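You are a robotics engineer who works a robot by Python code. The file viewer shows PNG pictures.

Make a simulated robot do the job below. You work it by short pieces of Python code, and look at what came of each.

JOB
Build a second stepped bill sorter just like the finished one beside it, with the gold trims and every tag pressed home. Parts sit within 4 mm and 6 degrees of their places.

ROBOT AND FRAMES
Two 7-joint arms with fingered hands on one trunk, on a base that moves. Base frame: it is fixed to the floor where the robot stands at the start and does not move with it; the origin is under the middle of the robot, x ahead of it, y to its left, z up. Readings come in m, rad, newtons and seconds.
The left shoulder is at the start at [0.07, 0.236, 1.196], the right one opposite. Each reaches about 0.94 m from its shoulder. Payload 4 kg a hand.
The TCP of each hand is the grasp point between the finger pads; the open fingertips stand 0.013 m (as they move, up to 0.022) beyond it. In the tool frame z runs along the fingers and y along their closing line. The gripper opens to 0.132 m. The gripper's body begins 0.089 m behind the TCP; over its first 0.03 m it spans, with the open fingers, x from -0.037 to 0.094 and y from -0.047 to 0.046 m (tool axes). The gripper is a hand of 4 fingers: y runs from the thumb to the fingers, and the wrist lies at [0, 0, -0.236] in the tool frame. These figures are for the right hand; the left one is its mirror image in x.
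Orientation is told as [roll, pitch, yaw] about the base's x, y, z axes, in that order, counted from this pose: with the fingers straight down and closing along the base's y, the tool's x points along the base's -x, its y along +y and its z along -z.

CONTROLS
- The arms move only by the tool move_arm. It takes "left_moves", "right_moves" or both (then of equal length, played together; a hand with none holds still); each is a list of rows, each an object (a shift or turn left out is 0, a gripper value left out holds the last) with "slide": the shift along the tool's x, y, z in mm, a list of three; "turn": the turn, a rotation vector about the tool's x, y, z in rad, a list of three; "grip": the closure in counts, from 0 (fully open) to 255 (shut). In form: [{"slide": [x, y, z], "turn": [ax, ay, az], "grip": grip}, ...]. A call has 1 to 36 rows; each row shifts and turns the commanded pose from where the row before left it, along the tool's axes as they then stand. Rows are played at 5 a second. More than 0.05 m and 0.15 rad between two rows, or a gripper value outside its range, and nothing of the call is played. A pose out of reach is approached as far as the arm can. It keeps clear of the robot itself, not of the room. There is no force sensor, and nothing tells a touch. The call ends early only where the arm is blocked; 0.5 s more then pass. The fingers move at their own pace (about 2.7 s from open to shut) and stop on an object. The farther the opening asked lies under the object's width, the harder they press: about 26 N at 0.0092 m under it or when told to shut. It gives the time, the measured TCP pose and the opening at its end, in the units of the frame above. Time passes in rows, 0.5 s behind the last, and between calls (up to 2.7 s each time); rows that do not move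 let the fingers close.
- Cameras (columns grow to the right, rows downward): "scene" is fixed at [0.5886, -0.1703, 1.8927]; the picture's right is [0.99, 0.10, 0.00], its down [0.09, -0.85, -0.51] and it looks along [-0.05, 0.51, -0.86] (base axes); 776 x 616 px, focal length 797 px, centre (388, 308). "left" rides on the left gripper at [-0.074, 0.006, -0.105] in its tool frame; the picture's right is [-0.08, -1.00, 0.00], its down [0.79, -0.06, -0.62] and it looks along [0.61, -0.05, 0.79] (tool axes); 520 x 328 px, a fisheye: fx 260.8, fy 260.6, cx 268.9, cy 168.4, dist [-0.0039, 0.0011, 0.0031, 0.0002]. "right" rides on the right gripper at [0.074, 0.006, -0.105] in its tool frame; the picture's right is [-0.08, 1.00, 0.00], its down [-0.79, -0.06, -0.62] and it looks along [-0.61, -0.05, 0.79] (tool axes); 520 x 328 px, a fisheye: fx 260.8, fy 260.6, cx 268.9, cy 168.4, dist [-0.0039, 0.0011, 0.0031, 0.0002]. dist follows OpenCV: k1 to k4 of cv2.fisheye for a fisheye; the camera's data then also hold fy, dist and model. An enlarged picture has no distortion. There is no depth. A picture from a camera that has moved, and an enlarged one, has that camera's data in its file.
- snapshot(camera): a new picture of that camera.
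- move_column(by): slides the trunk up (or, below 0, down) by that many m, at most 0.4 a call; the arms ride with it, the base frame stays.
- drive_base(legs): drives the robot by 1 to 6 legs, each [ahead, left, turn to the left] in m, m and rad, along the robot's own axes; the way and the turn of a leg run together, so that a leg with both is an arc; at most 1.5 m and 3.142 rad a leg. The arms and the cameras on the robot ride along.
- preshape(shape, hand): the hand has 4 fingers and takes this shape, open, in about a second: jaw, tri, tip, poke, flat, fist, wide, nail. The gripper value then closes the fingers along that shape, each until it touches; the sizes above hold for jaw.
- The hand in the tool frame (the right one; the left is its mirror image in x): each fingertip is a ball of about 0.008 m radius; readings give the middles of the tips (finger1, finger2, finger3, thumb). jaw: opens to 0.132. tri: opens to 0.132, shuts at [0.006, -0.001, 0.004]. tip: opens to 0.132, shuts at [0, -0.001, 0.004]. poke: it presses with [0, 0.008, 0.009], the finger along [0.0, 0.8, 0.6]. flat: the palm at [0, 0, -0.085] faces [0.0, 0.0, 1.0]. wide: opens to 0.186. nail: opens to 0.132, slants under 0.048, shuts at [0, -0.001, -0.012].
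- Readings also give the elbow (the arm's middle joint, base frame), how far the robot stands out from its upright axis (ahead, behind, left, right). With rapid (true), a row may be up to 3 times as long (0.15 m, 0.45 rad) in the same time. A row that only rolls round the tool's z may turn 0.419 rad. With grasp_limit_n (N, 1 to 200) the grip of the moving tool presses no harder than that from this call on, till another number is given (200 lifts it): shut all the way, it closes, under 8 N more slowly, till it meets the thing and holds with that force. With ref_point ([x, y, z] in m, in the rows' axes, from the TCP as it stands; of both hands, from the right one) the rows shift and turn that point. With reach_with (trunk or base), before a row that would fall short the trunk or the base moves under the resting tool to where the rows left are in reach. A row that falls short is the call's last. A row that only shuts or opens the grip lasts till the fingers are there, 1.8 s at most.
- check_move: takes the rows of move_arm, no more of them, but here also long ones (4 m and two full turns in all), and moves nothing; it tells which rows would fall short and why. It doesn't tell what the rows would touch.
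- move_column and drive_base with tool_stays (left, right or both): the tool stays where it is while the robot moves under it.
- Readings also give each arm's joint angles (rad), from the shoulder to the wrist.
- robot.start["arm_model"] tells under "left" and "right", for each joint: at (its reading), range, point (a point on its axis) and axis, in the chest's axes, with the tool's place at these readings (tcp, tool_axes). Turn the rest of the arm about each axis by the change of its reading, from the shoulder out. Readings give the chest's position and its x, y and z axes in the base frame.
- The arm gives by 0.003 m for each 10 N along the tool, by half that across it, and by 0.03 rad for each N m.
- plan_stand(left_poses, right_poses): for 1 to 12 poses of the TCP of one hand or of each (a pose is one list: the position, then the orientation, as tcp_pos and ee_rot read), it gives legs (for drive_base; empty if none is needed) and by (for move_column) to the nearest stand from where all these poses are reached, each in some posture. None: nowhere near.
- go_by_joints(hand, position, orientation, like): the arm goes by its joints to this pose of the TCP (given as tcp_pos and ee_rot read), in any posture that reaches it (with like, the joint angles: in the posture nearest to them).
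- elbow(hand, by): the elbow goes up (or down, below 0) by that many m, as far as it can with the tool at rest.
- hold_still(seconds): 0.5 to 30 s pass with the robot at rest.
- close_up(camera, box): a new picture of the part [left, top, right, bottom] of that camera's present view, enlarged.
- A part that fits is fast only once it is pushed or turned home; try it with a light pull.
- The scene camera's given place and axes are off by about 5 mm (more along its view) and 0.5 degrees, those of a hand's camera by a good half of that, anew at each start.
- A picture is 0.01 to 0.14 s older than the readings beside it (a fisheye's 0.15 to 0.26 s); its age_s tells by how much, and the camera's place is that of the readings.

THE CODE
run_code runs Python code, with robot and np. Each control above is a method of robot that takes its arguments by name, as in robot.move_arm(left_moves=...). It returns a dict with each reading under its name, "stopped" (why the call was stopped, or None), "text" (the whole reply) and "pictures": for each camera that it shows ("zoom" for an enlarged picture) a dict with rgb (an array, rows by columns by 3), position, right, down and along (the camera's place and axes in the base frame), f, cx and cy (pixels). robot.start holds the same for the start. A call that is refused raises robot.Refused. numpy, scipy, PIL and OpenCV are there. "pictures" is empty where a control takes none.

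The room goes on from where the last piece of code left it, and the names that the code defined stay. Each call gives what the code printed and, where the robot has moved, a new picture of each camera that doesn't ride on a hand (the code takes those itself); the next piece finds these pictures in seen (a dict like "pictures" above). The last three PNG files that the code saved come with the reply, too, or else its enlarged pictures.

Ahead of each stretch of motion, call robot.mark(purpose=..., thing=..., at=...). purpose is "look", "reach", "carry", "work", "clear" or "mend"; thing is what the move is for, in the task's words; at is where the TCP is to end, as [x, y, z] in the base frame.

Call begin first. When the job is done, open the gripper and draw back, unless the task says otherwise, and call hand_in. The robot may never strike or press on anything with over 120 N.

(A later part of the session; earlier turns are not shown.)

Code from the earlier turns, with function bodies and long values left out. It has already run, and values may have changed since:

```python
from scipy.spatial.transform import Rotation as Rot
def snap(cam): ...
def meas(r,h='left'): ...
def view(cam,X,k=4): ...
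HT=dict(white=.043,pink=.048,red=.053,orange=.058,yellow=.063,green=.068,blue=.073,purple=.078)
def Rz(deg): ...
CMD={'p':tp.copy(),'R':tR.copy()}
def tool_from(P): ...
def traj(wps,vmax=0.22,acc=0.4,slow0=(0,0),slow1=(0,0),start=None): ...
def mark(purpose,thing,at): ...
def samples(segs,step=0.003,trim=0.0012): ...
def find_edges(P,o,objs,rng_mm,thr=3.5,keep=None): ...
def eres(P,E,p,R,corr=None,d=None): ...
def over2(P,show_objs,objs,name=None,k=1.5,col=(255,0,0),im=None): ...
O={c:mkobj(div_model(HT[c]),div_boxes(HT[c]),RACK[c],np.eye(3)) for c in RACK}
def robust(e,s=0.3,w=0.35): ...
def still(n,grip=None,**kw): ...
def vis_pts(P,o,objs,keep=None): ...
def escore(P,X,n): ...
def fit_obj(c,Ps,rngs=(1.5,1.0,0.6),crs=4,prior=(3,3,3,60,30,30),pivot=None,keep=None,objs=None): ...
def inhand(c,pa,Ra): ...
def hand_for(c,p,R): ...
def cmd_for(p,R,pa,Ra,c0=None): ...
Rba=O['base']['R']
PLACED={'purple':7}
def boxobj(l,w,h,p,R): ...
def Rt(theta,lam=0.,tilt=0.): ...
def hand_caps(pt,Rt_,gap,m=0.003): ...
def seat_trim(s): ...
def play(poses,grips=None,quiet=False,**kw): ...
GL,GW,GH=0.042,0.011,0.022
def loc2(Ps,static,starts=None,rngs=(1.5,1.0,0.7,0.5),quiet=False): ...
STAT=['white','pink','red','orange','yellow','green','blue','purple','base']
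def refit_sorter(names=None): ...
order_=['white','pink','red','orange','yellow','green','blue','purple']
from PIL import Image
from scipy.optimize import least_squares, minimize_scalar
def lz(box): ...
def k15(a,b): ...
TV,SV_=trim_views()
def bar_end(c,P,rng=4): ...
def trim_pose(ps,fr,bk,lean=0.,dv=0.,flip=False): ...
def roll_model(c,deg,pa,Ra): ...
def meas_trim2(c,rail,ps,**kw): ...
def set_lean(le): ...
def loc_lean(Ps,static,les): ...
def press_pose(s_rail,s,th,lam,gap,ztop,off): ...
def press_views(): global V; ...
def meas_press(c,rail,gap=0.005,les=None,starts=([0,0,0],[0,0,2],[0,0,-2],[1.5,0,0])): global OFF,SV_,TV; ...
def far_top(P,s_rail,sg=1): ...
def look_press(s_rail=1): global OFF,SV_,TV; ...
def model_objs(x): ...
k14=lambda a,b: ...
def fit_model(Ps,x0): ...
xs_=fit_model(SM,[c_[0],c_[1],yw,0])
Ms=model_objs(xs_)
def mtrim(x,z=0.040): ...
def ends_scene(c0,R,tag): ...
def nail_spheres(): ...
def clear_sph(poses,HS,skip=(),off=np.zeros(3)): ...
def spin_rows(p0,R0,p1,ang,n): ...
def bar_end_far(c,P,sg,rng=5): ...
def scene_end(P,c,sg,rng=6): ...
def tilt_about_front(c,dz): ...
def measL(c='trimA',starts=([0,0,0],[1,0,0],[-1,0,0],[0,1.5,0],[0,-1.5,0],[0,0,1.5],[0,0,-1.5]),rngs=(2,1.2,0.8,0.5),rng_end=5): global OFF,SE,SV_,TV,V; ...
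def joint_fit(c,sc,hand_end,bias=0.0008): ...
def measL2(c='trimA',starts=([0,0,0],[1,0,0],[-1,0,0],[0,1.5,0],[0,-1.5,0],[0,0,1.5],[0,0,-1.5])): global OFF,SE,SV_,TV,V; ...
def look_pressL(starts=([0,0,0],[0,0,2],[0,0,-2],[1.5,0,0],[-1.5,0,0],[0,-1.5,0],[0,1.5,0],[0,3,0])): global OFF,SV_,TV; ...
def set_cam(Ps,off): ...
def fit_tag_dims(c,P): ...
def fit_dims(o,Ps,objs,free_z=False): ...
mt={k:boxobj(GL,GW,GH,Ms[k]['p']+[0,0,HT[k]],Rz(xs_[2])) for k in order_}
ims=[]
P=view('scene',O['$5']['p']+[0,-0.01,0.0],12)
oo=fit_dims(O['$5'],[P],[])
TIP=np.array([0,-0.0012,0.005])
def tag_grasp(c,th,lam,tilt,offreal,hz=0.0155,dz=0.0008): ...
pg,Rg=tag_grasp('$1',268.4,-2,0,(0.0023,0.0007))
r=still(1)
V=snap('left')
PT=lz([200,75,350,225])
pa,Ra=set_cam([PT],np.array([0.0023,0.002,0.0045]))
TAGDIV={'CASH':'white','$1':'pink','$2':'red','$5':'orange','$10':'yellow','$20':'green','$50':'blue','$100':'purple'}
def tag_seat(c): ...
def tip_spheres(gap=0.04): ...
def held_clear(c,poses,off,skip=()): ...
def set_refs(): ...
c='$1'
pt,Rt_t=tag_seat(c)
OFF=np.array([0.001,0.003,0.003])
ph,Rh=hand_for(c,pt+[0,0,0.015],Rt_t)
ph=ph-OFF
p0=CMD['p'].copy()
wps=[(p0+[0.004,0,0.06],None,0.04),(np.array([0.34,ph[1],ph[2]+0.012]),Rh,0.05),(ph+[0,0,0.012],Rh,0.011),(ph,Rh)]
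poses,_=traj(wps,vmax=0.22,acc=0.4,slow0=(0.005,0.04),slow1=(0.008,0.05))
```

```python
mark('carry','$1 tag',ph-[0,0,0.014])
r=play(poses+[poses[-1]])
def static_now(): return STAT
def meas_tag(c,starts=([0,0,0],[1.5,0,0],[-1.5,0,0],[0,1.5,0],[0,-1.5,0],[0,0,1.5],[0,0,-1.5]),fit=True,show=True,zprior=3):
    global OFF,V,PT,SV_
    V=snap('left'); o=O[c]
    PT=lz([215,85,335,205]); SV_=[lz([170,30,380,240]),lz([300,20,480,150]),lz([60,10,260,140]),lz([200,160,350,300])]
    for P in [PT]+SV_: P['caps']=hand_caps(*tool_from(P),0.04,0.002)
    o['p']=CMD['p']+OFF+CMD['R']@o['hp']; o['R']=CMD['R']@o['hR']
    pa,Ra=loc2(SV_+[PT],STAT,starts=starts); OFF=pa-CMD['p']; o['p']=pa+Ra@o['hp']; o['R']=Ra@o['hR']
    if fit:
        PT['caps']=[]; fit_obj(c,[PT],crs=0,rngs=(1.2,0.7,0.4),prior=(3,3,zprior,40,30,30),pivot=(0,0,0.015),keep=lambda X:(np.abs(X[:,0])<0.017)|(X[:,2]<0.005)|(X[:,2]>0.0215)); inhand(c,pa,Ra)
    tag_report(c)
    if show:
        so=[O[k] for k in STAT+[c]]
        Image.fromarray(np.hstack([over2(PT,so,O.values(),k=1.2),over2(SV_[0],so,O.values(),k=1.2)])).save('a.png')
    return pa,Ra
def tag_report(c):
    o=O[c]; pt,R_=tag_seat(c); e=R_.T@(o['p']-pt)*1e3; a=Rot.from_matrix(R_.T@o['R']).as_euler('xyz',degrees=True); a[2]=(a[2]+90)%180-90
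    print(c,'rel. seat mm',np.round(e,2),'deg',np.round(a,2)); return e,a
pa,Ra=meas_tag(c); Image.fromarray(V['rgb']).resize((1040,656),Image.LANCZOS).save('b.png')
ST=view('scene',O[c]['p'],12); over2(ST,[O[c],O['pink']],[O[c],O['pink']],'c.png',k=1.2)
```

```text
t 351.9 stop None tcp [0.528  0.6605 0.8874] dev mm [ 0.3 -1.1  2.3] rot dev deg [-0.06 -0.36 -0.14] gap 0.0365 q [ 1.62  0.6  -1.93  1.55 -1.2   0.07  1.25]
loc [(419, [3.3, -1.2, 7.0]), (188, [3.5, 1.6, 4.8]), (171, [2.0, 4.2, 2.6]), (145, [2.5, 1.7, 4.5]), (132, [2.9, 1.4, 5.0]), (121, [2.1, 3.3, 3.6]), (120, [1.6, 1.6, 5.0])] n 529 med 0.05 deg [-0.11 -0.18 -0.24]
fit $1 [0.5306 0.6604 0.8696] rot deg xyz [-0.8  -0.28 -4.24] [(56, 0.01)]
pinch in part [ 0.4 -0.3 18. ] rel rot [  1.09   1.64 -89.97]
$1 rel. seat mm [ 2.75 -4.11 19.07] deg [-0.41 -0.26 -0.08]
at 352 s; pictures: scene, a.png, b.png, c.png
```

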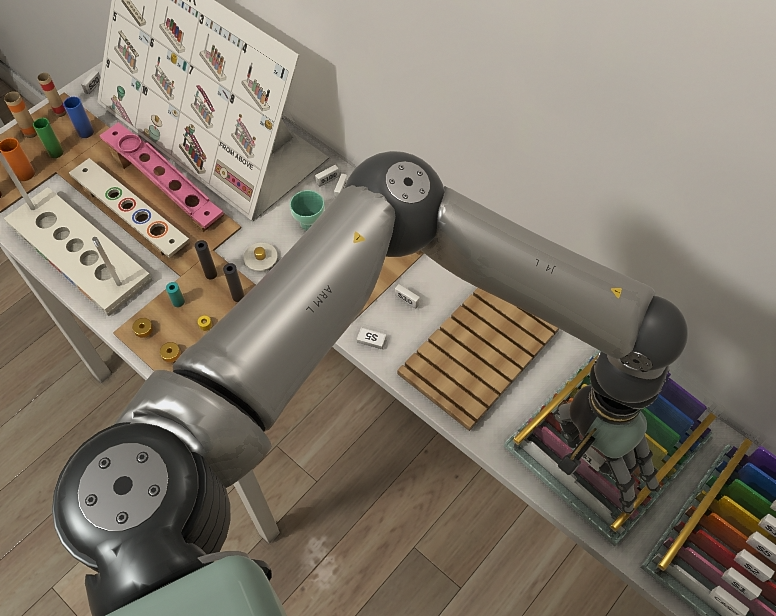

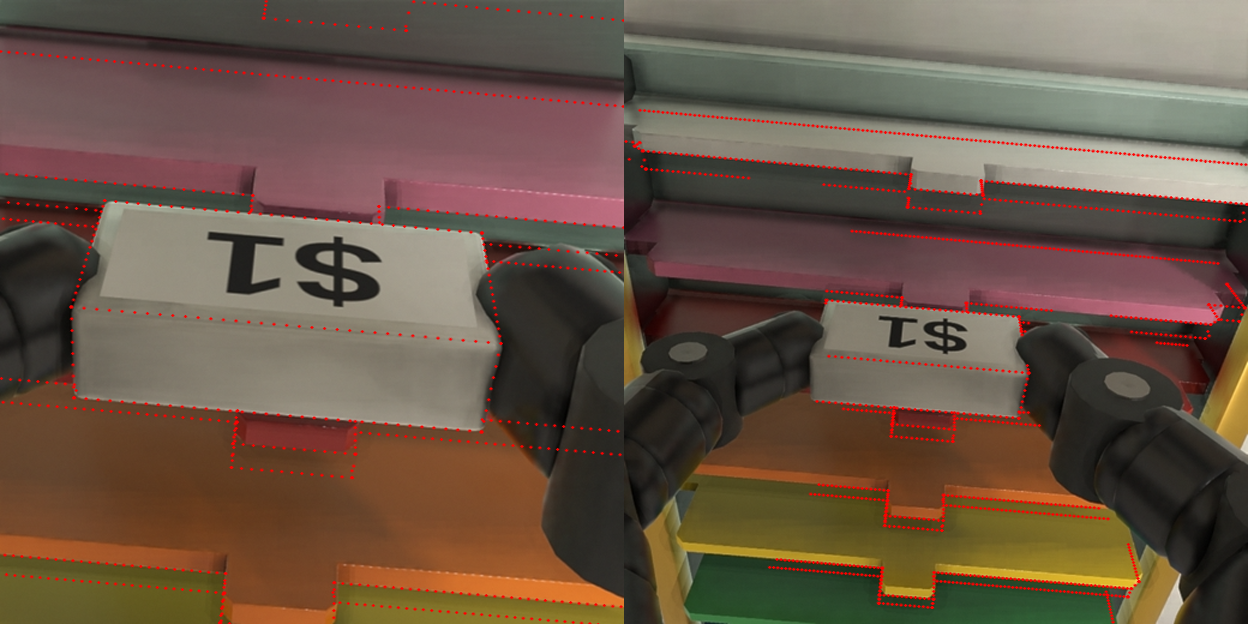

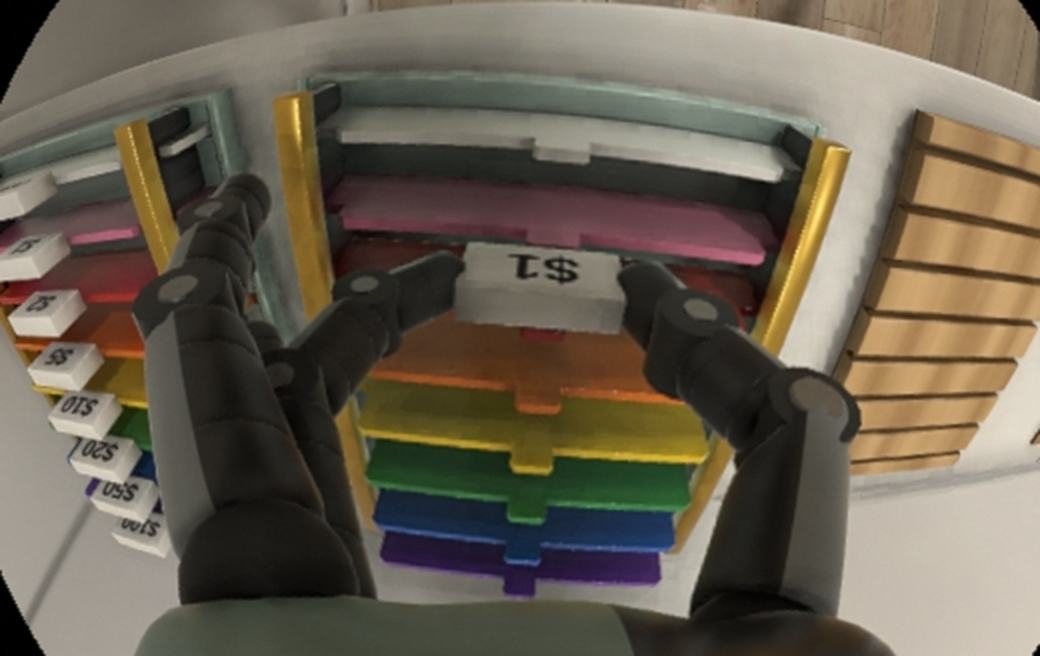

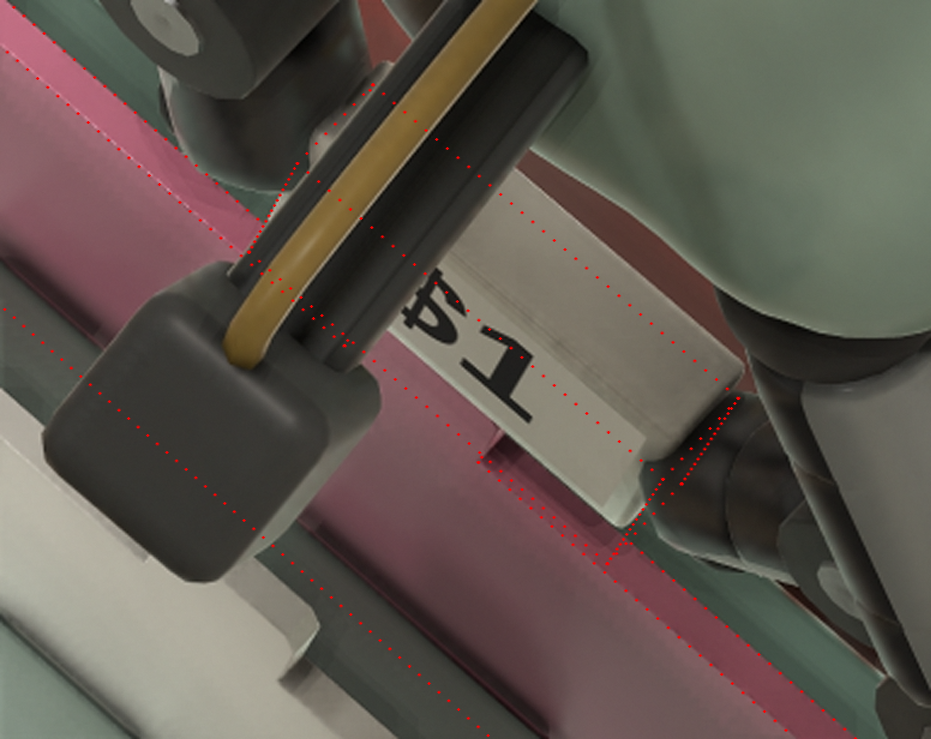

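```python
def loc3(Ps,static,rng=6.,step=0.75,top=4,quiet=False):
    objs=list(O.values()); set_cam(Ps,OFF)
    a=np.arange(-rng,rng+.01,step)*1e-3; T_=np.stack(np.meshgrid(a,a,a),-1).reshape(-1,3); sc=np.zeros(len(T_))
    for P in Ps:
        L_=[vis_pts(P,O[k],objs) for k in static]; X=np.concatenate([l[0] for l in L_]); n=np.concatenate([l[1] for l in L_])
        if len(X)==0: continue
        if len(X)>300: i=np.random.default_rng(0).choice(len(X),300,replace=False); X,n=X[i],n[i]
        for k in range(0,len(T_),800): sc[k:k+800]+=escore(P,X[None]+T_[k:k+800,None],n)
    st=[]
    for i in np.argsort(-sc):
        t=-T_[i]*1e3
        if all(np.linalg.norm(t-s)>2 for s in st): st.append(t)
        if len(st)>=top: break
    return loc2(Ps,static,starts=st,rngs=(1.0,0.7,0.5),quiet=quiet)
def meas_tag(c,fit=True,show=True,zprior=3,rng=4.5):
    global OFF,V,PT,SV_
    V=snap('left'); o=O[c]
    PT=lz([215,85,335,205]); SV_=[lz([170,30,380,240]),lz([300,20,480,150]),lz([60,10,260,140]),lz([200,160,350,300])]
    for P in [PT]+SV_: P['caps']=hand_caps(*tool_from(P),0.04,0.002)
    o['p']=CMD['p']+OFF+CMD['R']@o['hp']; o['R']=CMD['R']@o['hR']
    pa,Ra=loc3(SV_+[PT],STAT,rng=rng); OFF=pa-CMD['p']; o['p']=pa+Ra@o['hp']; o['R']=Ra@o['hR']
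    if fit:
        PT['caps']=[]; fit_obj(c,[PT],crs=0,rngs=(1.2,0.7,0.4),prior=(3,3,zprior,40,30,30),pivot=(0,0,0.015),keep=lambda X:(np.abs(X[:,0])<0.017)|(X[:,2]<0.005)|(X[:,2]>0.0215)); inhand(c,pa,Ra)
    tag_report(c)
    if show:
        so=[O[k] for k in STAT+[c]]
        Image.fromarray(np.hstack([over2(PT,so,O.values(),k=1.2),over2(SV_[0],so,O.values(),k=1.2)])).save('a.png')
    return pa,Ra
OFF=np.array([0.002,0.003,0.004]); pa,Ra=meas_tag(c,rng=6)
ST=view('scene',O[c]['p'],12); over2(ST,[O[c],O['pink']],[O[c],O['pink']],'c.png',k=1.2)
```

```text
loc [(678, [3.6, 2.7, 7.3]), (677, [3.6, 2.7, 7.3]), (565, [2.9, 2.7, 7.3]), (554, [5.0, 2.6, 7.3])] n 929 med 0.08 deg [-0.18 -0.16 -0.23]
fit $1 [0.5309 0.6643 0.8699] rot deg xyz [-0.98 -0.26 -4.2 ] [(56, 0.01)]
pinch in part [ 0.4 -0.3 18. ] rel rot [  1.12   1.45 -89.94]
$1 rel. seat mm [ 2.81 -0.25 19.33] deg [-0.58 -0.24 -0.04]
at 352 s; pictures: a.png, c.png
```

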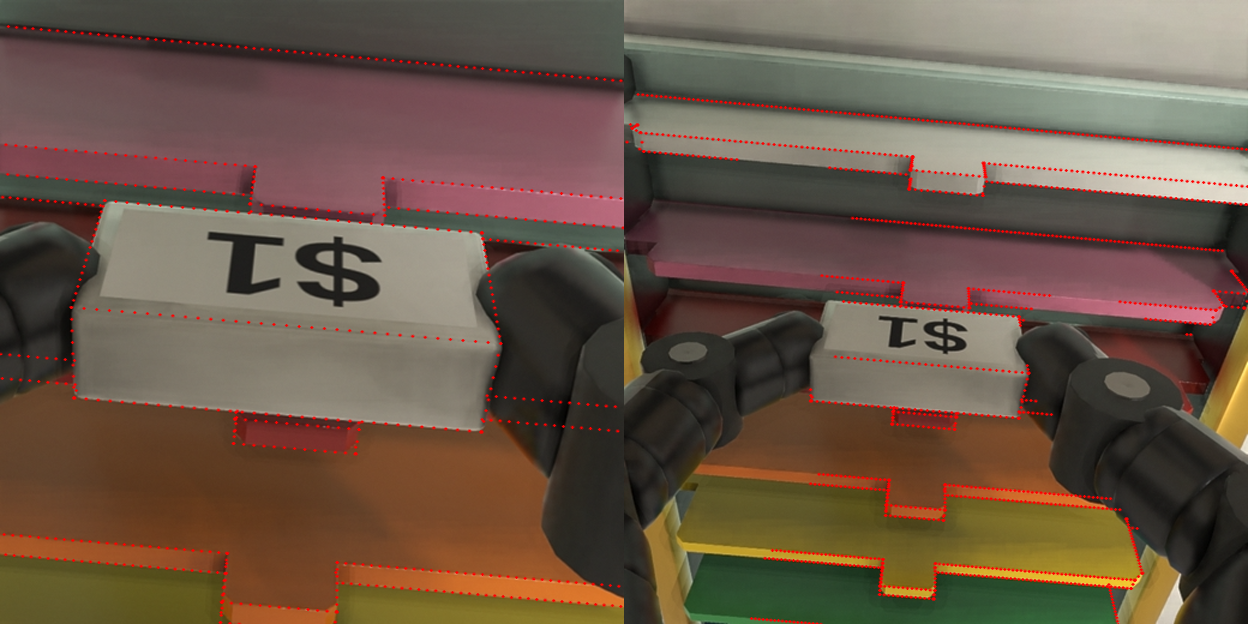

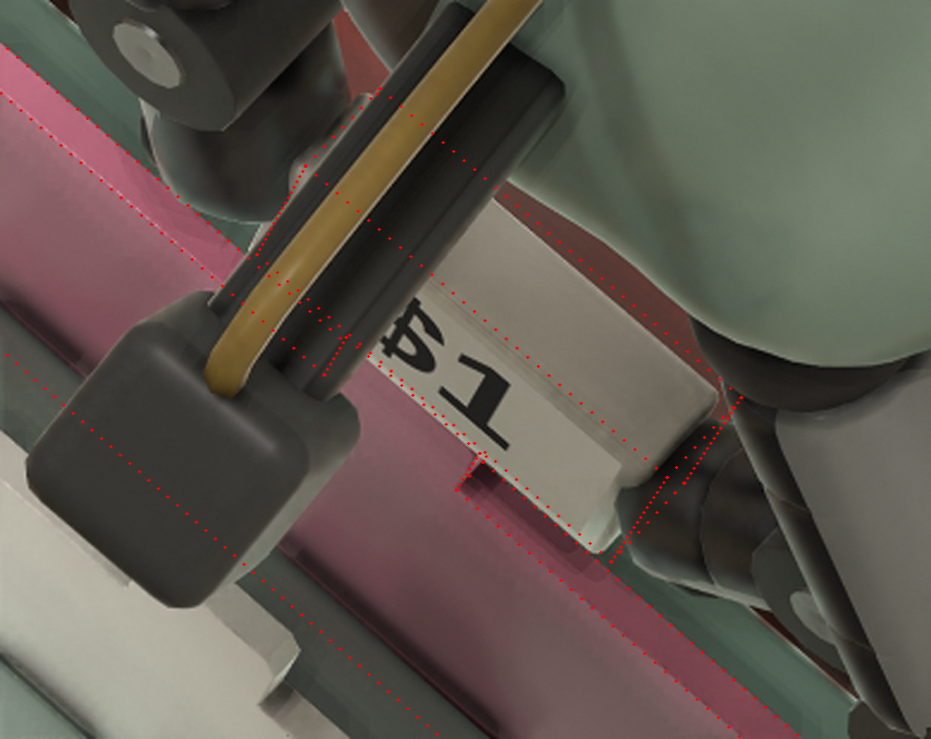

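```python
r=robot.hold_still(seconds=0.5); CMD['last']=r; print(meas(r)[0]-CMD['p'])
pa,Ra=meas_tag(c,rng=4.5)
ST=view('scene',O[c]['p'],12); over2(ST,[O[c],O['pink']],[O[c],O['pink']],'c.png',k=1.2)
```

```text
[ 0.0007 -0.0013  0.0025]
loc [(769, [3.0, 3.2, 4.5]), (768, [3.0, 3.2, 4.5]), (631, [4.4, 3.1, 4.5]), (629, [1.5, 3.3, 4.5])] n 1031 med 0.08 deg [-0.14 -0.24 -0.27]
fit $1 [0.5304 0.6648 0.8671] rot deg xyz [-0.87 -0.35 -4.24] [(56, 0.01)]
pinch in part [ 0.4 -0.3 18. ] rel rot [  1.19   1.62 -89.94]
$1 rel. seat mm [ 2.24  0.23 16.56] deg [-0.48 -0.33 -0.08]
at 352 s; pictures: scene, a.png, c.png
```

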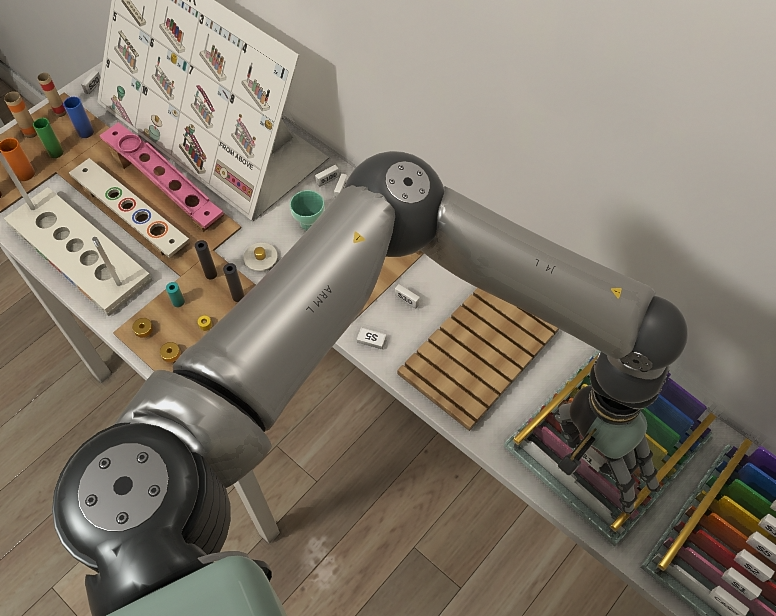

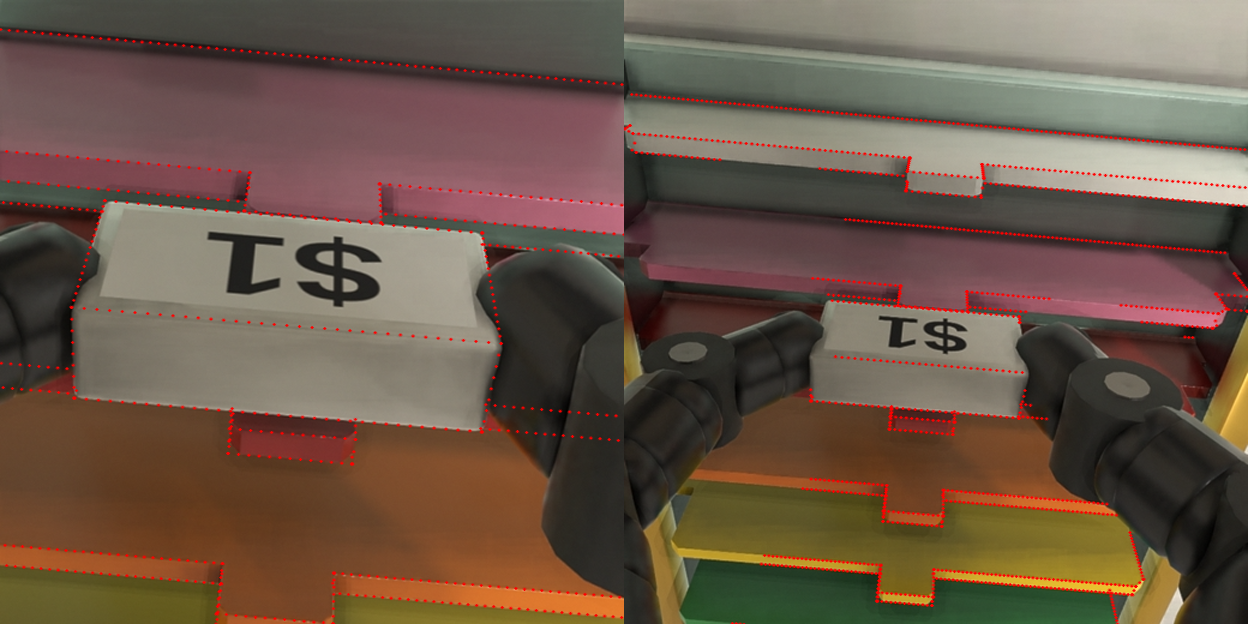

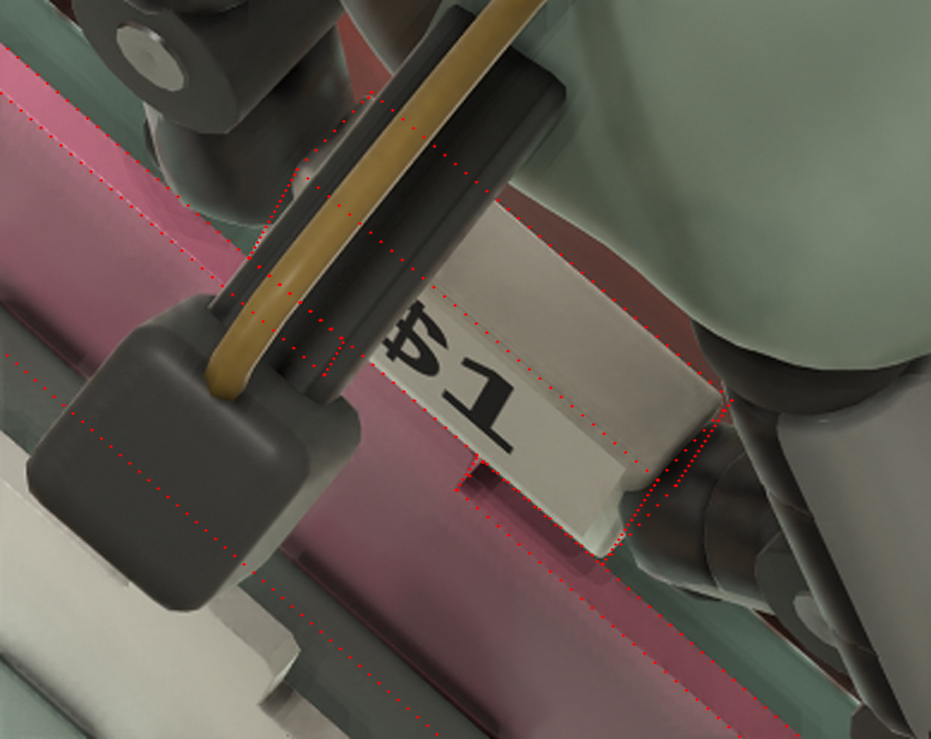

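```python
def tag_pose(c,e,a=(0,0,0)):
    pt,R_=tag_seat(c); R=R_@Rot.from_euler('xyz',a,degrees=True).as_matrix()
    if (R[:,0]@O[c]['R'][:,0])<0: R=R@Rz(180)
    return pt+R_@np.array(e)*1e-3,R
def move_tag(c,es,pa,Ra,extra=1,**kw):
    global OFF
    A=[hand_for(c,*tag_pose(c,*( (e,) if len(e)==3 else e))) for e in es]
    cl=clear_sph(A if len(A)>1 else A*2,tip_spheres(),skip=[c]); print('clear',{k:v for k,v in cl.items() if v<5})
    poses=[cmd_for(p,R,pa,Ra) for p,R in A]; OFF=pa-CMD['p']
    return play(poses+[poses[-1]]*extra,**kw)
r=move_tag(c,[(0.6,0,14),(0,0,11.6)],pa,Ra,extra=2)
pa,Ra=meas_tag(c,rng=3)
```

```text
clear {}
t 353.2 stop None tcp [0.5257 0.6607 0.8827] dev mm [ 0.1 -0.6  2.6] rot dev deg [-0.13 -0.17  0.  ] gap 0.0365 q [ 1.61  0.61 -1.93  1.56 -1.19  0.05  1.26]
loc [(758, [2.3, 3.3, 4.4]), (758, [2.3, 3.3, 4.4]), (618, [0.9, 3.4, 4.4]), (603, [3.7, 3.2, 4.4])] n 1027 med 0.08 deg [-0.14 -0.09  0.04]
fit $1 [0.5273 0.6648 0.8619] rot deg xyz [-0.47  0.16 -3.85] [(56, 0.01)]
pinch in part [ 0.4 -0.4 18. ] rel rot [  0.2    1.61 -89.95]
$1 rel. seat mm [-0.8   0.1  11.42] deg [-0.07  0.17  0.31]
at 353 s; pictures: scene, a.png
```

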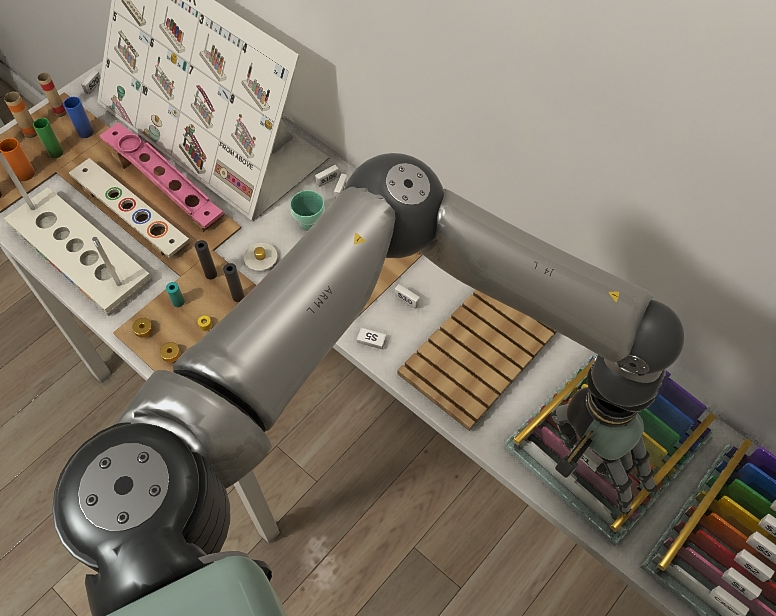

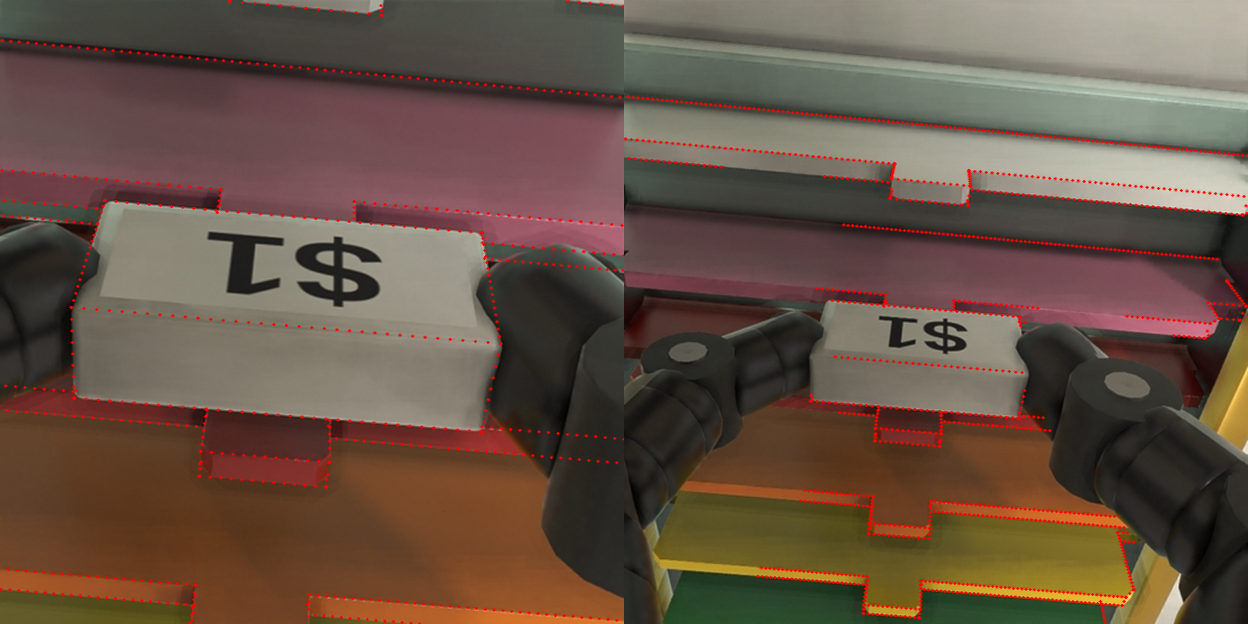

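```python
mark('work','$1 tag',hand_for(c,*tag_seat(c))[0])
r=move_tag(c,[(-0.5,0.3,10.2),(-0.4,0.3,8.8),(-0.3,0.3,7.2)],pa,Ra,extra=2)
pa,Ra=meas_tag(c,rng=3)
```

```text
clear {}
t 354.3 stop None tcp [0.5275 0.6621 0.8787] dev mm [1.4 0.7 2.8] rot dev deg [-0.25  0.01 -0.03] gap 0.0366 q [ 1.6   0.6  -1.94  1.55 -1.19  0.05  1.25]
loc [(723, [2.1, 3.4, 4.0]), (720, [2.1, 3.4, 3.9]), (614, [0.7, 3.4, 4.0]), (578, [3.7, 3.3, 4.0])] n 993 med 0.08 deg [-0.25  0.08 -0.15]
fit $1 [0.5276 0.665  0.8573] rot deg xyz [-0.56  0.15 -4.33] [(56, 0.01)]
pinch in part [ 0.4 -0.4 18.1] rel rot [  0.26   1.54 -89.94]
$1 rel. seat mm [-0.55  0.34  6.77] deg [-0.16  0.17 -0.17]
at 354 s; pictures: scene, a.png
```

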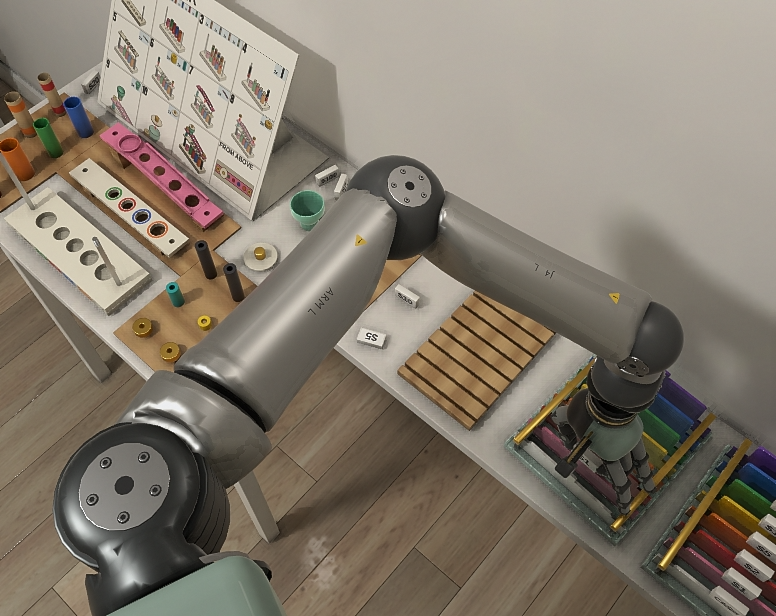

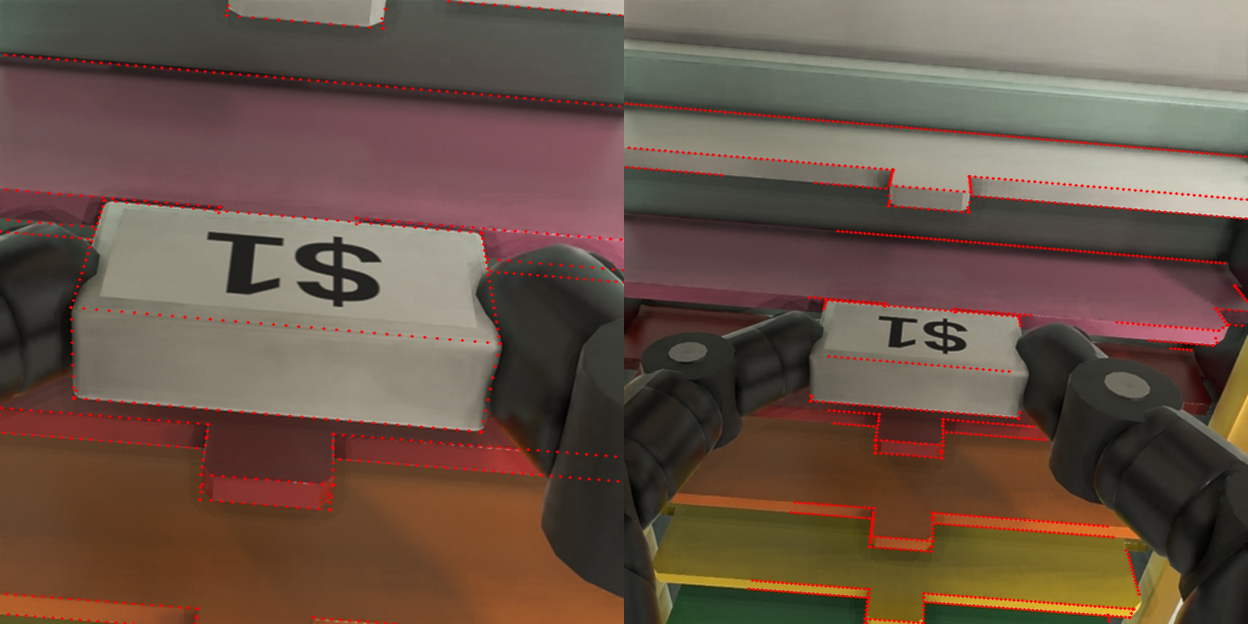

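```python
r=move_tag(c,[(-0.3,0.3,z) for z in (4.5,2.5,0.5,-1.5,-4)],pa,Ra,extra=2)
pa,Ra=meas_tag(c,rng=6)
```

```text
clear {}
t 355.8 stop None tcp [0.5285 0.66   0.871 ] dev mm [ 2.3 -1.2  5.9] rot dev deg [ 0.1  -0.13  0.09] gap 0.0363 q [ 1.58  0.6  -1.94  1.54 -1.17  0.03  1.25]
loc [(604, [2.1, 3.9, 6.9]), (604, [2.1, 3.9, 6.9]), (522, [1.2, 4.0, 6.9]), (497, [3.6, 3.8, 6.9])] n 819 med 0.08 deg [ 0.05 -0.16  0.18]
fit $1 [0.5279 0.6653 0.8505] rot deg xyz [-0.31 -0.1  -3.98] [(56, 0.01)]
pinch in part [ 0.4 -0.2 17. ] rel rot [  0.07   2.19 -90.08]
$1 rel. seat mm [-0.24  0.62  0.  ] deg [ 0.09 -0.09  0.18]
at 356 s; pictures: scene, a.png
```

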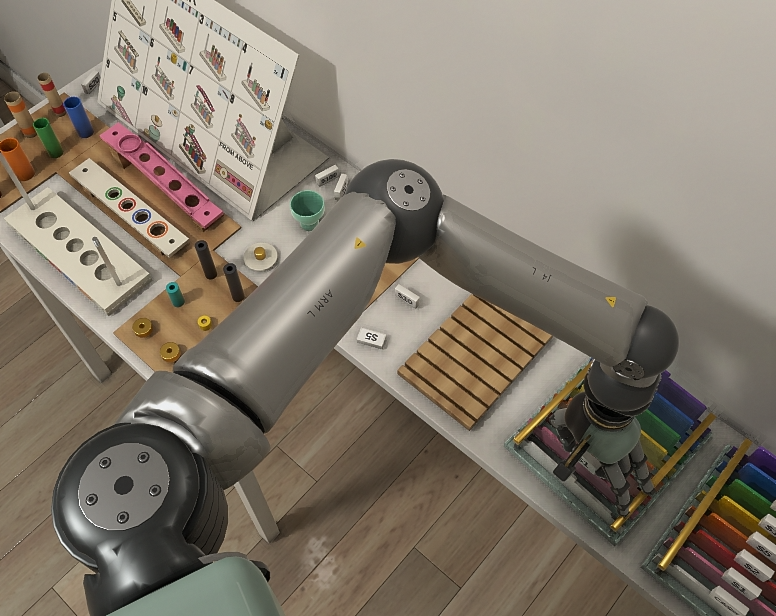

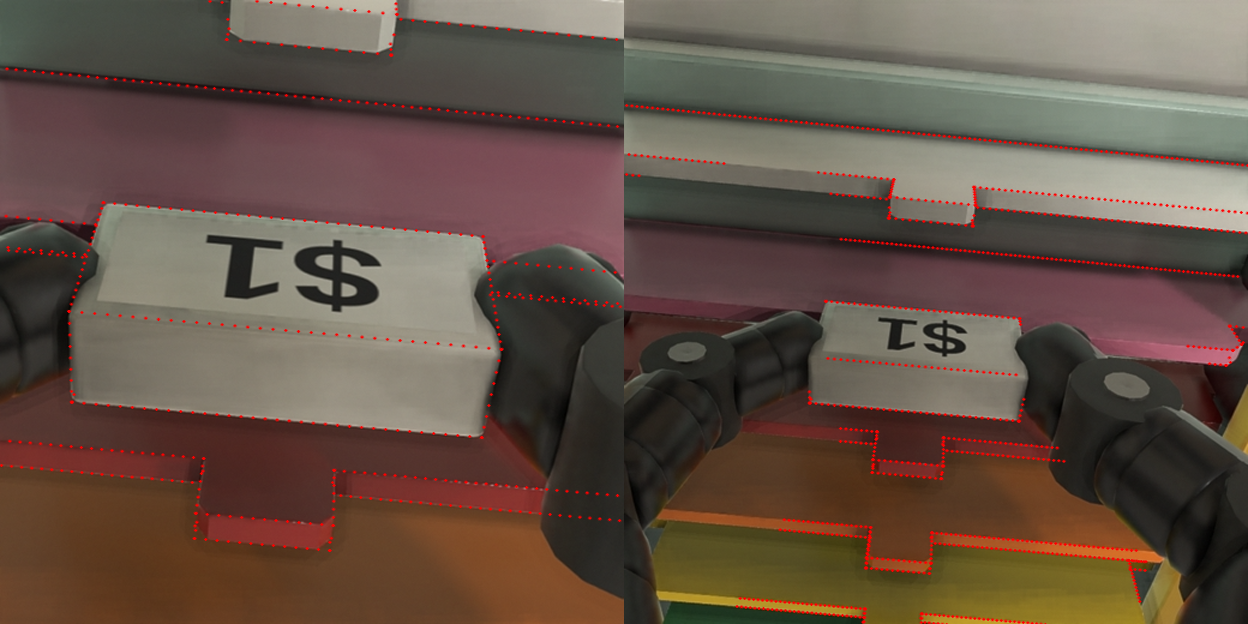

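```python
pz=CMD['p'].copy(); Rp=CMD['R'].copy()
r=play([(pz-[0,0,d*1e-3],Rp) for d in (2,4,4,4)]); OFF=OFF+[0,0,0.003]
pa,Ra=meas_tag(c,rng=3)
ST=view('scene',O[c]['p'],12); over2(ST,[O[c],O['pink']],[O[c],O['pink']],'c.png',k=1.2)
```

```text
t 356.7 stop None tcp [0.5272 0.6615 0.8694] dev mm [0.9 0.3 8.3] rot dev deg [ 0.21 -0.14  0.2 ] gap 0.0367 q [ 1.58  0.6  -1.94  1.54 -1.17  0.03  1.25]
loc [(591, [2.2, 3.3, 10.2]), (590, [2.2, 3.3, 10.2]), (494, [-0.2, 3.4, 10.2]), (484, [3.5, 3.1, 10.2])] n 812 med 0.09 deg [ 0.1  -0.15  0.21]
fit $1 [0.528  0.6647 0.8506] rot deg xyz [ 0.08 -0.03 -3.95] [(56, 0.01)]
pinch in part [ 0.3 -0.2 16.3] rel rot [ -0.03   2.57 -90.08]
$1 rel. seat mm [-0.1   0.1   0.06] deg [ 0.48 -0.01  0.21]
at 357 s; pictures: scene, a.png, c.png
```

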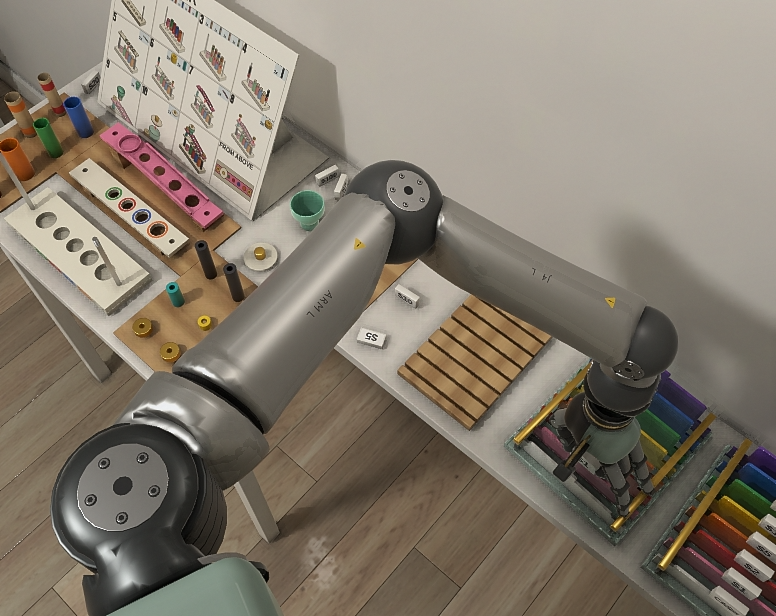

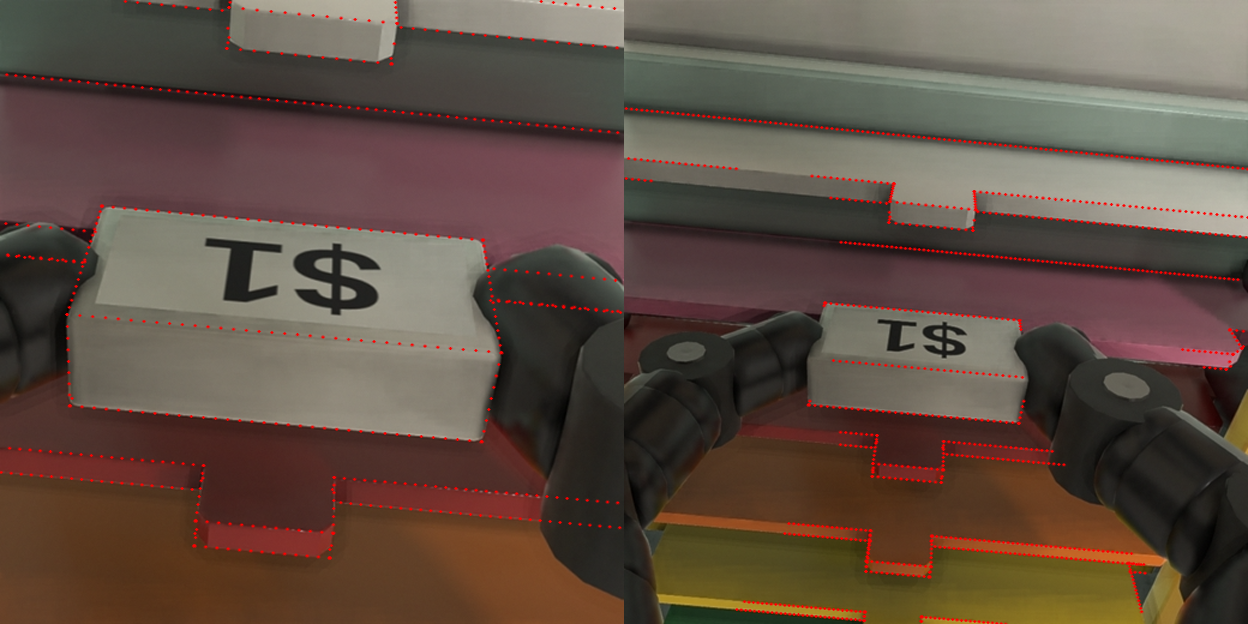

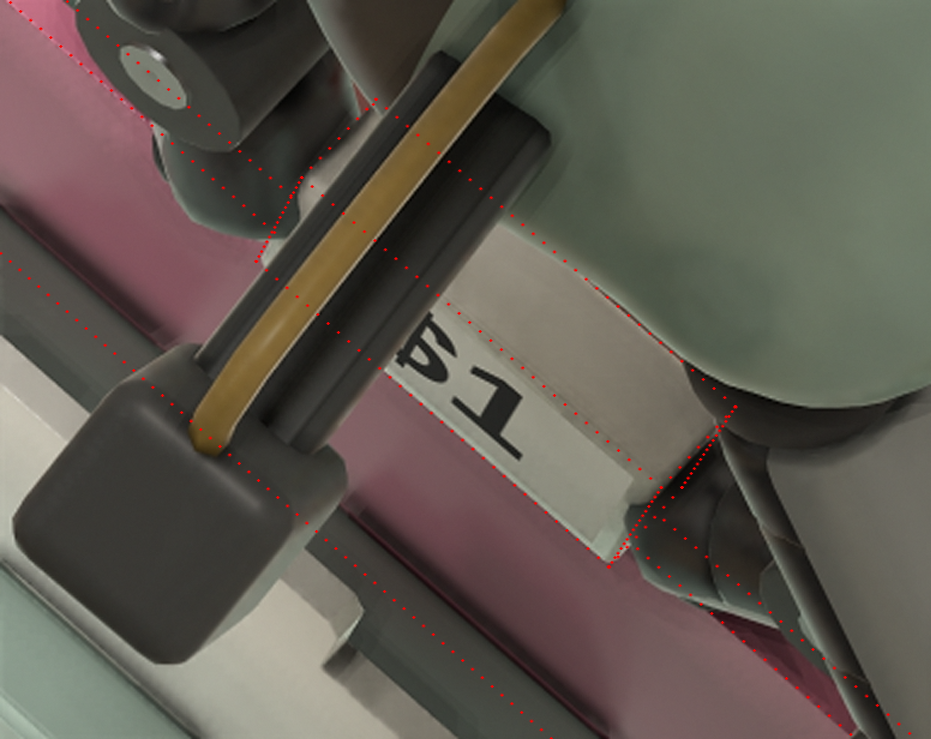

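```python
import inspect
print(STAT, TAGDIV, PLACED, order_)
for k,o in O.items(): print(k,np.round(o['p'],4),np.round(Rot.from_matrix(o['R']).as_euler('xyz',degrees=True),1),[np.round(np.array(b)*1e3,1).tolist() for b in o['boxes']][:4])
print(pz,CMD['p'])
```

```text
['white', 'pink', 'red', 'orange', 'yellow', 'green', 'blue', 'purple', 'base'] {'CASH': 'white', '$1': 'pink', '$2': 'red', '$5': 'orange', '$10': 'yellow', '$20': 'green', '$50': 'blue', '$100': 'purple'} {'purple': 7, 'blue': 6, 'green': 5, 'yellow': 4, 'orange': 3, 'red': 2, 'pink': 1, 'white': 0} ['white', 'pink', 'red', 'orange', 'yellow', 'green', 'blue', 'purple']
pink [0.5281 0.6643 0.8025] [-0.4 -0.  -4.2] [[[-72.0, -2.0, 0.0], [72.0, 2.0, 47.0]], [[-8.0, -2.0, 0.0], [8.0, 2.0, 58.0]], [[-95.0, -2.0, 0.0], [95.0, 2.0, 23.0]], [[-81.5, -2.0, 0.0], [81.5, 2.0, 37.0]]]
orange [0.5322 0.7202 0.8025] [-0.4 -0.  -4.2] [[[-72.0, -2.0, 0.0], [72.0, 2.0, 57.0]], [[-8.0, -2.0, 0.0], [8.0, 2.0, 68.0]], [[-95.0, -2.0, 0.0], [95.0, 2.0, 23.0]], [[-81.5, -2.0, 0.0], [81.5, 2.0, 37.0]]]
white [0.5261 0.6364 0.8025] [ 0.  -0.  -4.1] [[[-72.0, -2.0, 0.0], [72.0, 2.0, 42.0]], [[-8.0, -2.0, 0.0], [8.0, 2.0, 53.0]], [[-95.0, -2.0, 0.0], [95.0, 2.0, 23.0]], [[-81.5, -2.0, 0.0], [81.5, 2.0, 37.0]]]
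green [0.5361 0.776  0.8025] [-0.4 -0.  -4.1] [[[-72.0, -2.0, 0.0], [72.0, 2.0, 67.0]], [[-8.0, -2.0, 0.0], [8.0, 2.0, 78.0]], [[-95.0, -2.0, 0.0], [95.0, 2.0, 23.0]], [[-81.5, -2.0, 0.0], [81.5, 2.0, 37.0]]]
purple [0.5402 0.8319 0.8025] [-0.4  0.  -4.1] [[[-72.0, -2.0, 0.0], [72.0, 2.0, 77.0]], [[-8.0, -2.0, 0.0], [8.0, 2.0, 88.0]], [[-95.0, -2.0, 0.0], [95.0, 2.0, 23.0]], [[-81.5, -2.0, 0.0], [81.5, 2.0, 37.0]]]
red [0.5301 0.6922 0.8025] [-0.4 -0.  -4.2] [[[-72.0, -2.0, 0.0], [72.0, 2.0, 52.0]], [[-8.0, -2.0, 0.0], [8.0, 2.0, 63.0]], [[-95.0, -2.0, 0.0], [95.0, 2.0, 23.0]], [[-81.5, -2.0, 0.0], [81.5, 2.0, 37.0]]]
blue [0.5383 0.8039 0.8025] [-0.4 -0.  -4.1] [[[-72.0, -2.0, 0.0], [72.0, 2.0, 72.0]], [[-8.0, -2.0, 0.0], [8.0, 2.0, 83.0]], [[-95.0, -2.0, 0.0], [95.0, 2.0, 23.0]], [[-81.5, -2.0, 0.0], [81.5, 2.0, 37.0]]]
yellow [0.5343 0.7481 0.8026] [-0.3 -0.  -4.2] [[[-72.0, -2.0, 0.0], [72.0, 2.0, 62.0]], [[-8.0, -2.0, 0.0], [8.0, 2.0, 73.0]], [[-95.0, -2.0, 0.0], [95.0, 2.0, 23.0]], [[-81.5, -2.0, 0.0], [81.5, 2.0, 37.0]]]
bars [0.3036 0.6308 0.8   ] [0. 0. 0.] [[[-70.0, -25.5, 0.0], [70.0, -2.5, 12.0]], [[-70.0, 2.5, 0.0], [70.0, 25.5, 12.0]], [[-70.0, 30.5, 0.0], [70.0, 53.5, 12.0]], [[-70.0, 58.5, 0.0], [70.0, 81.5, 12.0]]]
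base [0.5333 0.7341 0.804 ] [ 0.  -0.  -4.2] [[[-100.0, -113.0, 0.0], [100.0, 113.0, 8.0]]]
railL [0.4489 0.741  0.8135] [  0.1  -0.  -94.2] [[[-111.0, -2.0, 13.3], [111.0, 2.0, 35.0]], [[-111.0, -2.0, 0.0], [-100.5, 2.0, 13.3]], [[-95.5, -2.0, 0.0], [-72.5, 2.0, 13.3]], [[-67.5, -2.0, 0.0], [-44.5, 2.0, 13.3]]]
railR [0.6166 0.7288 0.8135] [ 0.1  0.  85.9] [[[-111.0, -2.0, 13.3], [111.0, 2.0, 35.0]], [[-111.0, -2.0, 0.0], [-100.5, 2.0, 13.3]], [[-95.5, -2.0, 0.0], [-72.5, 2.0, 13.3]], [[-67.5, -2.0, 0.0], [-44.5, 2.0, 13.3]]]
trimA [0.4491 0.7403 0.8435] [ 0.   0.  85.8] [[[-113.4, -4.9, 0.0], [113.4, 4.9, 9.7]]]
trimB [0.6166 0.728  0.8435] [ 0.   0.  85.8] [[[-113.4, -4.9, 0.0], [113.4, 4.9, 9.7]]]
holder [0.0889 0.7263 0.8025] [0. 0. 0.] [[[-31.5, -113.0, -3.0], [31.5, 113.0, 0.0]], [[-27.5, -92.0, 0.0], [-19.3, -74.0, 11.0]], [[-27.5, 74.0, 0.0], [-19.3, 92.0, 11.0]], [[6.5, -92.0, 0.0], [14.7, -74.0, 11.0]]]
$10 [0.1578 0.7242 0.7995] [ 0.  -0.   4.5] [[[-21.0, -5.5, 0.0], [21.0, 5.5, 22.0]]]
$1 [0.528  0.6647 0.8506] [ 0.1 -0.  -3.9] [[[-21.0, -5.5, 0.0], [21.0, 5.5, 22.0]]]
$5 [0.1597 0.6421 0.805 ] [90.  -0.  24.2] [[[-21.0, -5.5, 0.0], [21.0, 5.5, 22.0]]]
$100 [-0.1098  0.8191  0.7995] [ 0.  -0.  76.4] [[[-21.0, -5.5, 0.0], [21.0, 5.5, 22.0]]]
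$2 [-0.0747  0.8165  0.7995] [ -0.    0.  115.4] [[[-21.0, -5.5, 0.0], [21.0, 5.5, 22.0]]]
funnel [-0.0605  0.727   0.7995] [0. 0. 0.] [[[-28.9, -6.1, 0.0], [28.9, 6.1, 61.0]], [[-26.0, -13.8, 0.0], [26.0, 13.8, 61.0]], [[-20.9, -20.9, 0.0], [20.9, 20.9, 61.0]], [[-13.8, -26.0, 0.0], [13.8, 26.0, 61.0]]]
tube1 [-0.0447  0.5466  0.7995] [0. 0. 0.] [[[-8.8, -1.9, 0.0], [8.8, 1.9, 87.0]], [[-7.9, -4.2, 0.0], [7.9, 4.2, 87.0]], [[-6.4, -6.4, 0.0], [6.4, 6.4, 87.0]], [[-4.2, -7.9, 0.0], [4.2, 7.9, 87.0]]]
tube2 [-0.113   0.5466  0.7995] [0. 0. 0.] [[[-8.8, -1.9, 0.0], [8.8, 1.9, 87.0]], [[-7.9, -4.2, 0.0], [7.9, 4.2, 87.0]], [[-6.4, -6.4, 0.0], [6.4, 6.4, 87.0]], [[-4.2, -7.9, 0.0], [4.2, 7.9, 87.0]]]
lid [-0.073   0.625   0.7995] [0. 0. 0.] [[[-27.4, -5.8, 0.0], [27.4, 5.8, 12.0]], [[-24.7, -13.1, 0.0], [24.7, 13.1, 12.0]], [[-19.8, -19.8, 0.0], [19.8, 19.8, 12.0]], [[-13.1, -24.7, 0.0], [13.1, 24.7, 12.0]]]
cup [0.036  0.414  0.7995] [0. 0. 0.] [[[-15.7, -3.3, 0.0], [15.7, 3.3, 55.0]], [[-14.1, -7.5, 0.0], [14.1, 7.5, 55.0]], [[-11.3, -11.3, 0.0], [11.3, 11.3, 55.0]], [[-7.5, -14.1, 0.0], [7.5, 14.1, 55.0]]]
tray [0.     0.     0.7995] [0. 0. 0.] [[[-145.0, 375.0, 0.0], [-9.0, 585.0, 4.0]]]
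shelf [0. 0. 0.] [0. 0. 0.] [[[80.0, 591.0, 770.0], [900.0, 874.0, 799.5]], [[-645.0, 355.0, 770.0], [80.0, 874.0, 799.5]], [[233.0, 615.0, 790.0], [373.0, 850.0, 812.0]]]
[0.5262 0.6612 0.8651] [0.5262 0.6612 0.8611]
at 357 s; pictures: none, as the robot has not moved
```

```python
p0=CMD['p'].copy(); R0=CMD['R']
mark('work','$1 tag (light pull check)',p0+[0,0,0.0085])
r=play([(p0+[0,0,z],R0) for z in (0.003,0.006,0.0085,0.0085,0.0085)])
OFF=np.array([0.0022,0.0033,0.003])
pa,Ra=meas_tag('$1',rng=4.5)
print(OFF)
```

```text
t 357.8 stop None tcp [0.5264 0.6615 0.8719] dev mm [0.2 0.2 2.3] rot dev deg [ 0.02 -0.36  0.14] gap 0.0365 q [ 1.59  0.61 -1.93  1.55 -1.18  0.03  1.25]
loc [(618, [2.0, 3.6, 3.3]), (525, [1.0, 3.7, 3.3]), (508, [3.5, 3.5, 3.3]), (503, [-0.8, 3.8, 3.4])] n 839 med 0.09 deg [-0.16 -0.17  0.17]
fit $1 [0.528  0.6649 0.8511] rot deg xyz [ 0.05  0.   -4.03] [(55, 0.01)]
pinch in part [ 0.1 -0.  17.4] rel rot [  0.2    2.56 -90.12]
$1 rel. seat mm [-0.14  0.24  0.57] deg [0.45 0.02 0.13]
[0.002  0.0036 0.0033]
at 358 s; pictures: scene, a.png
```

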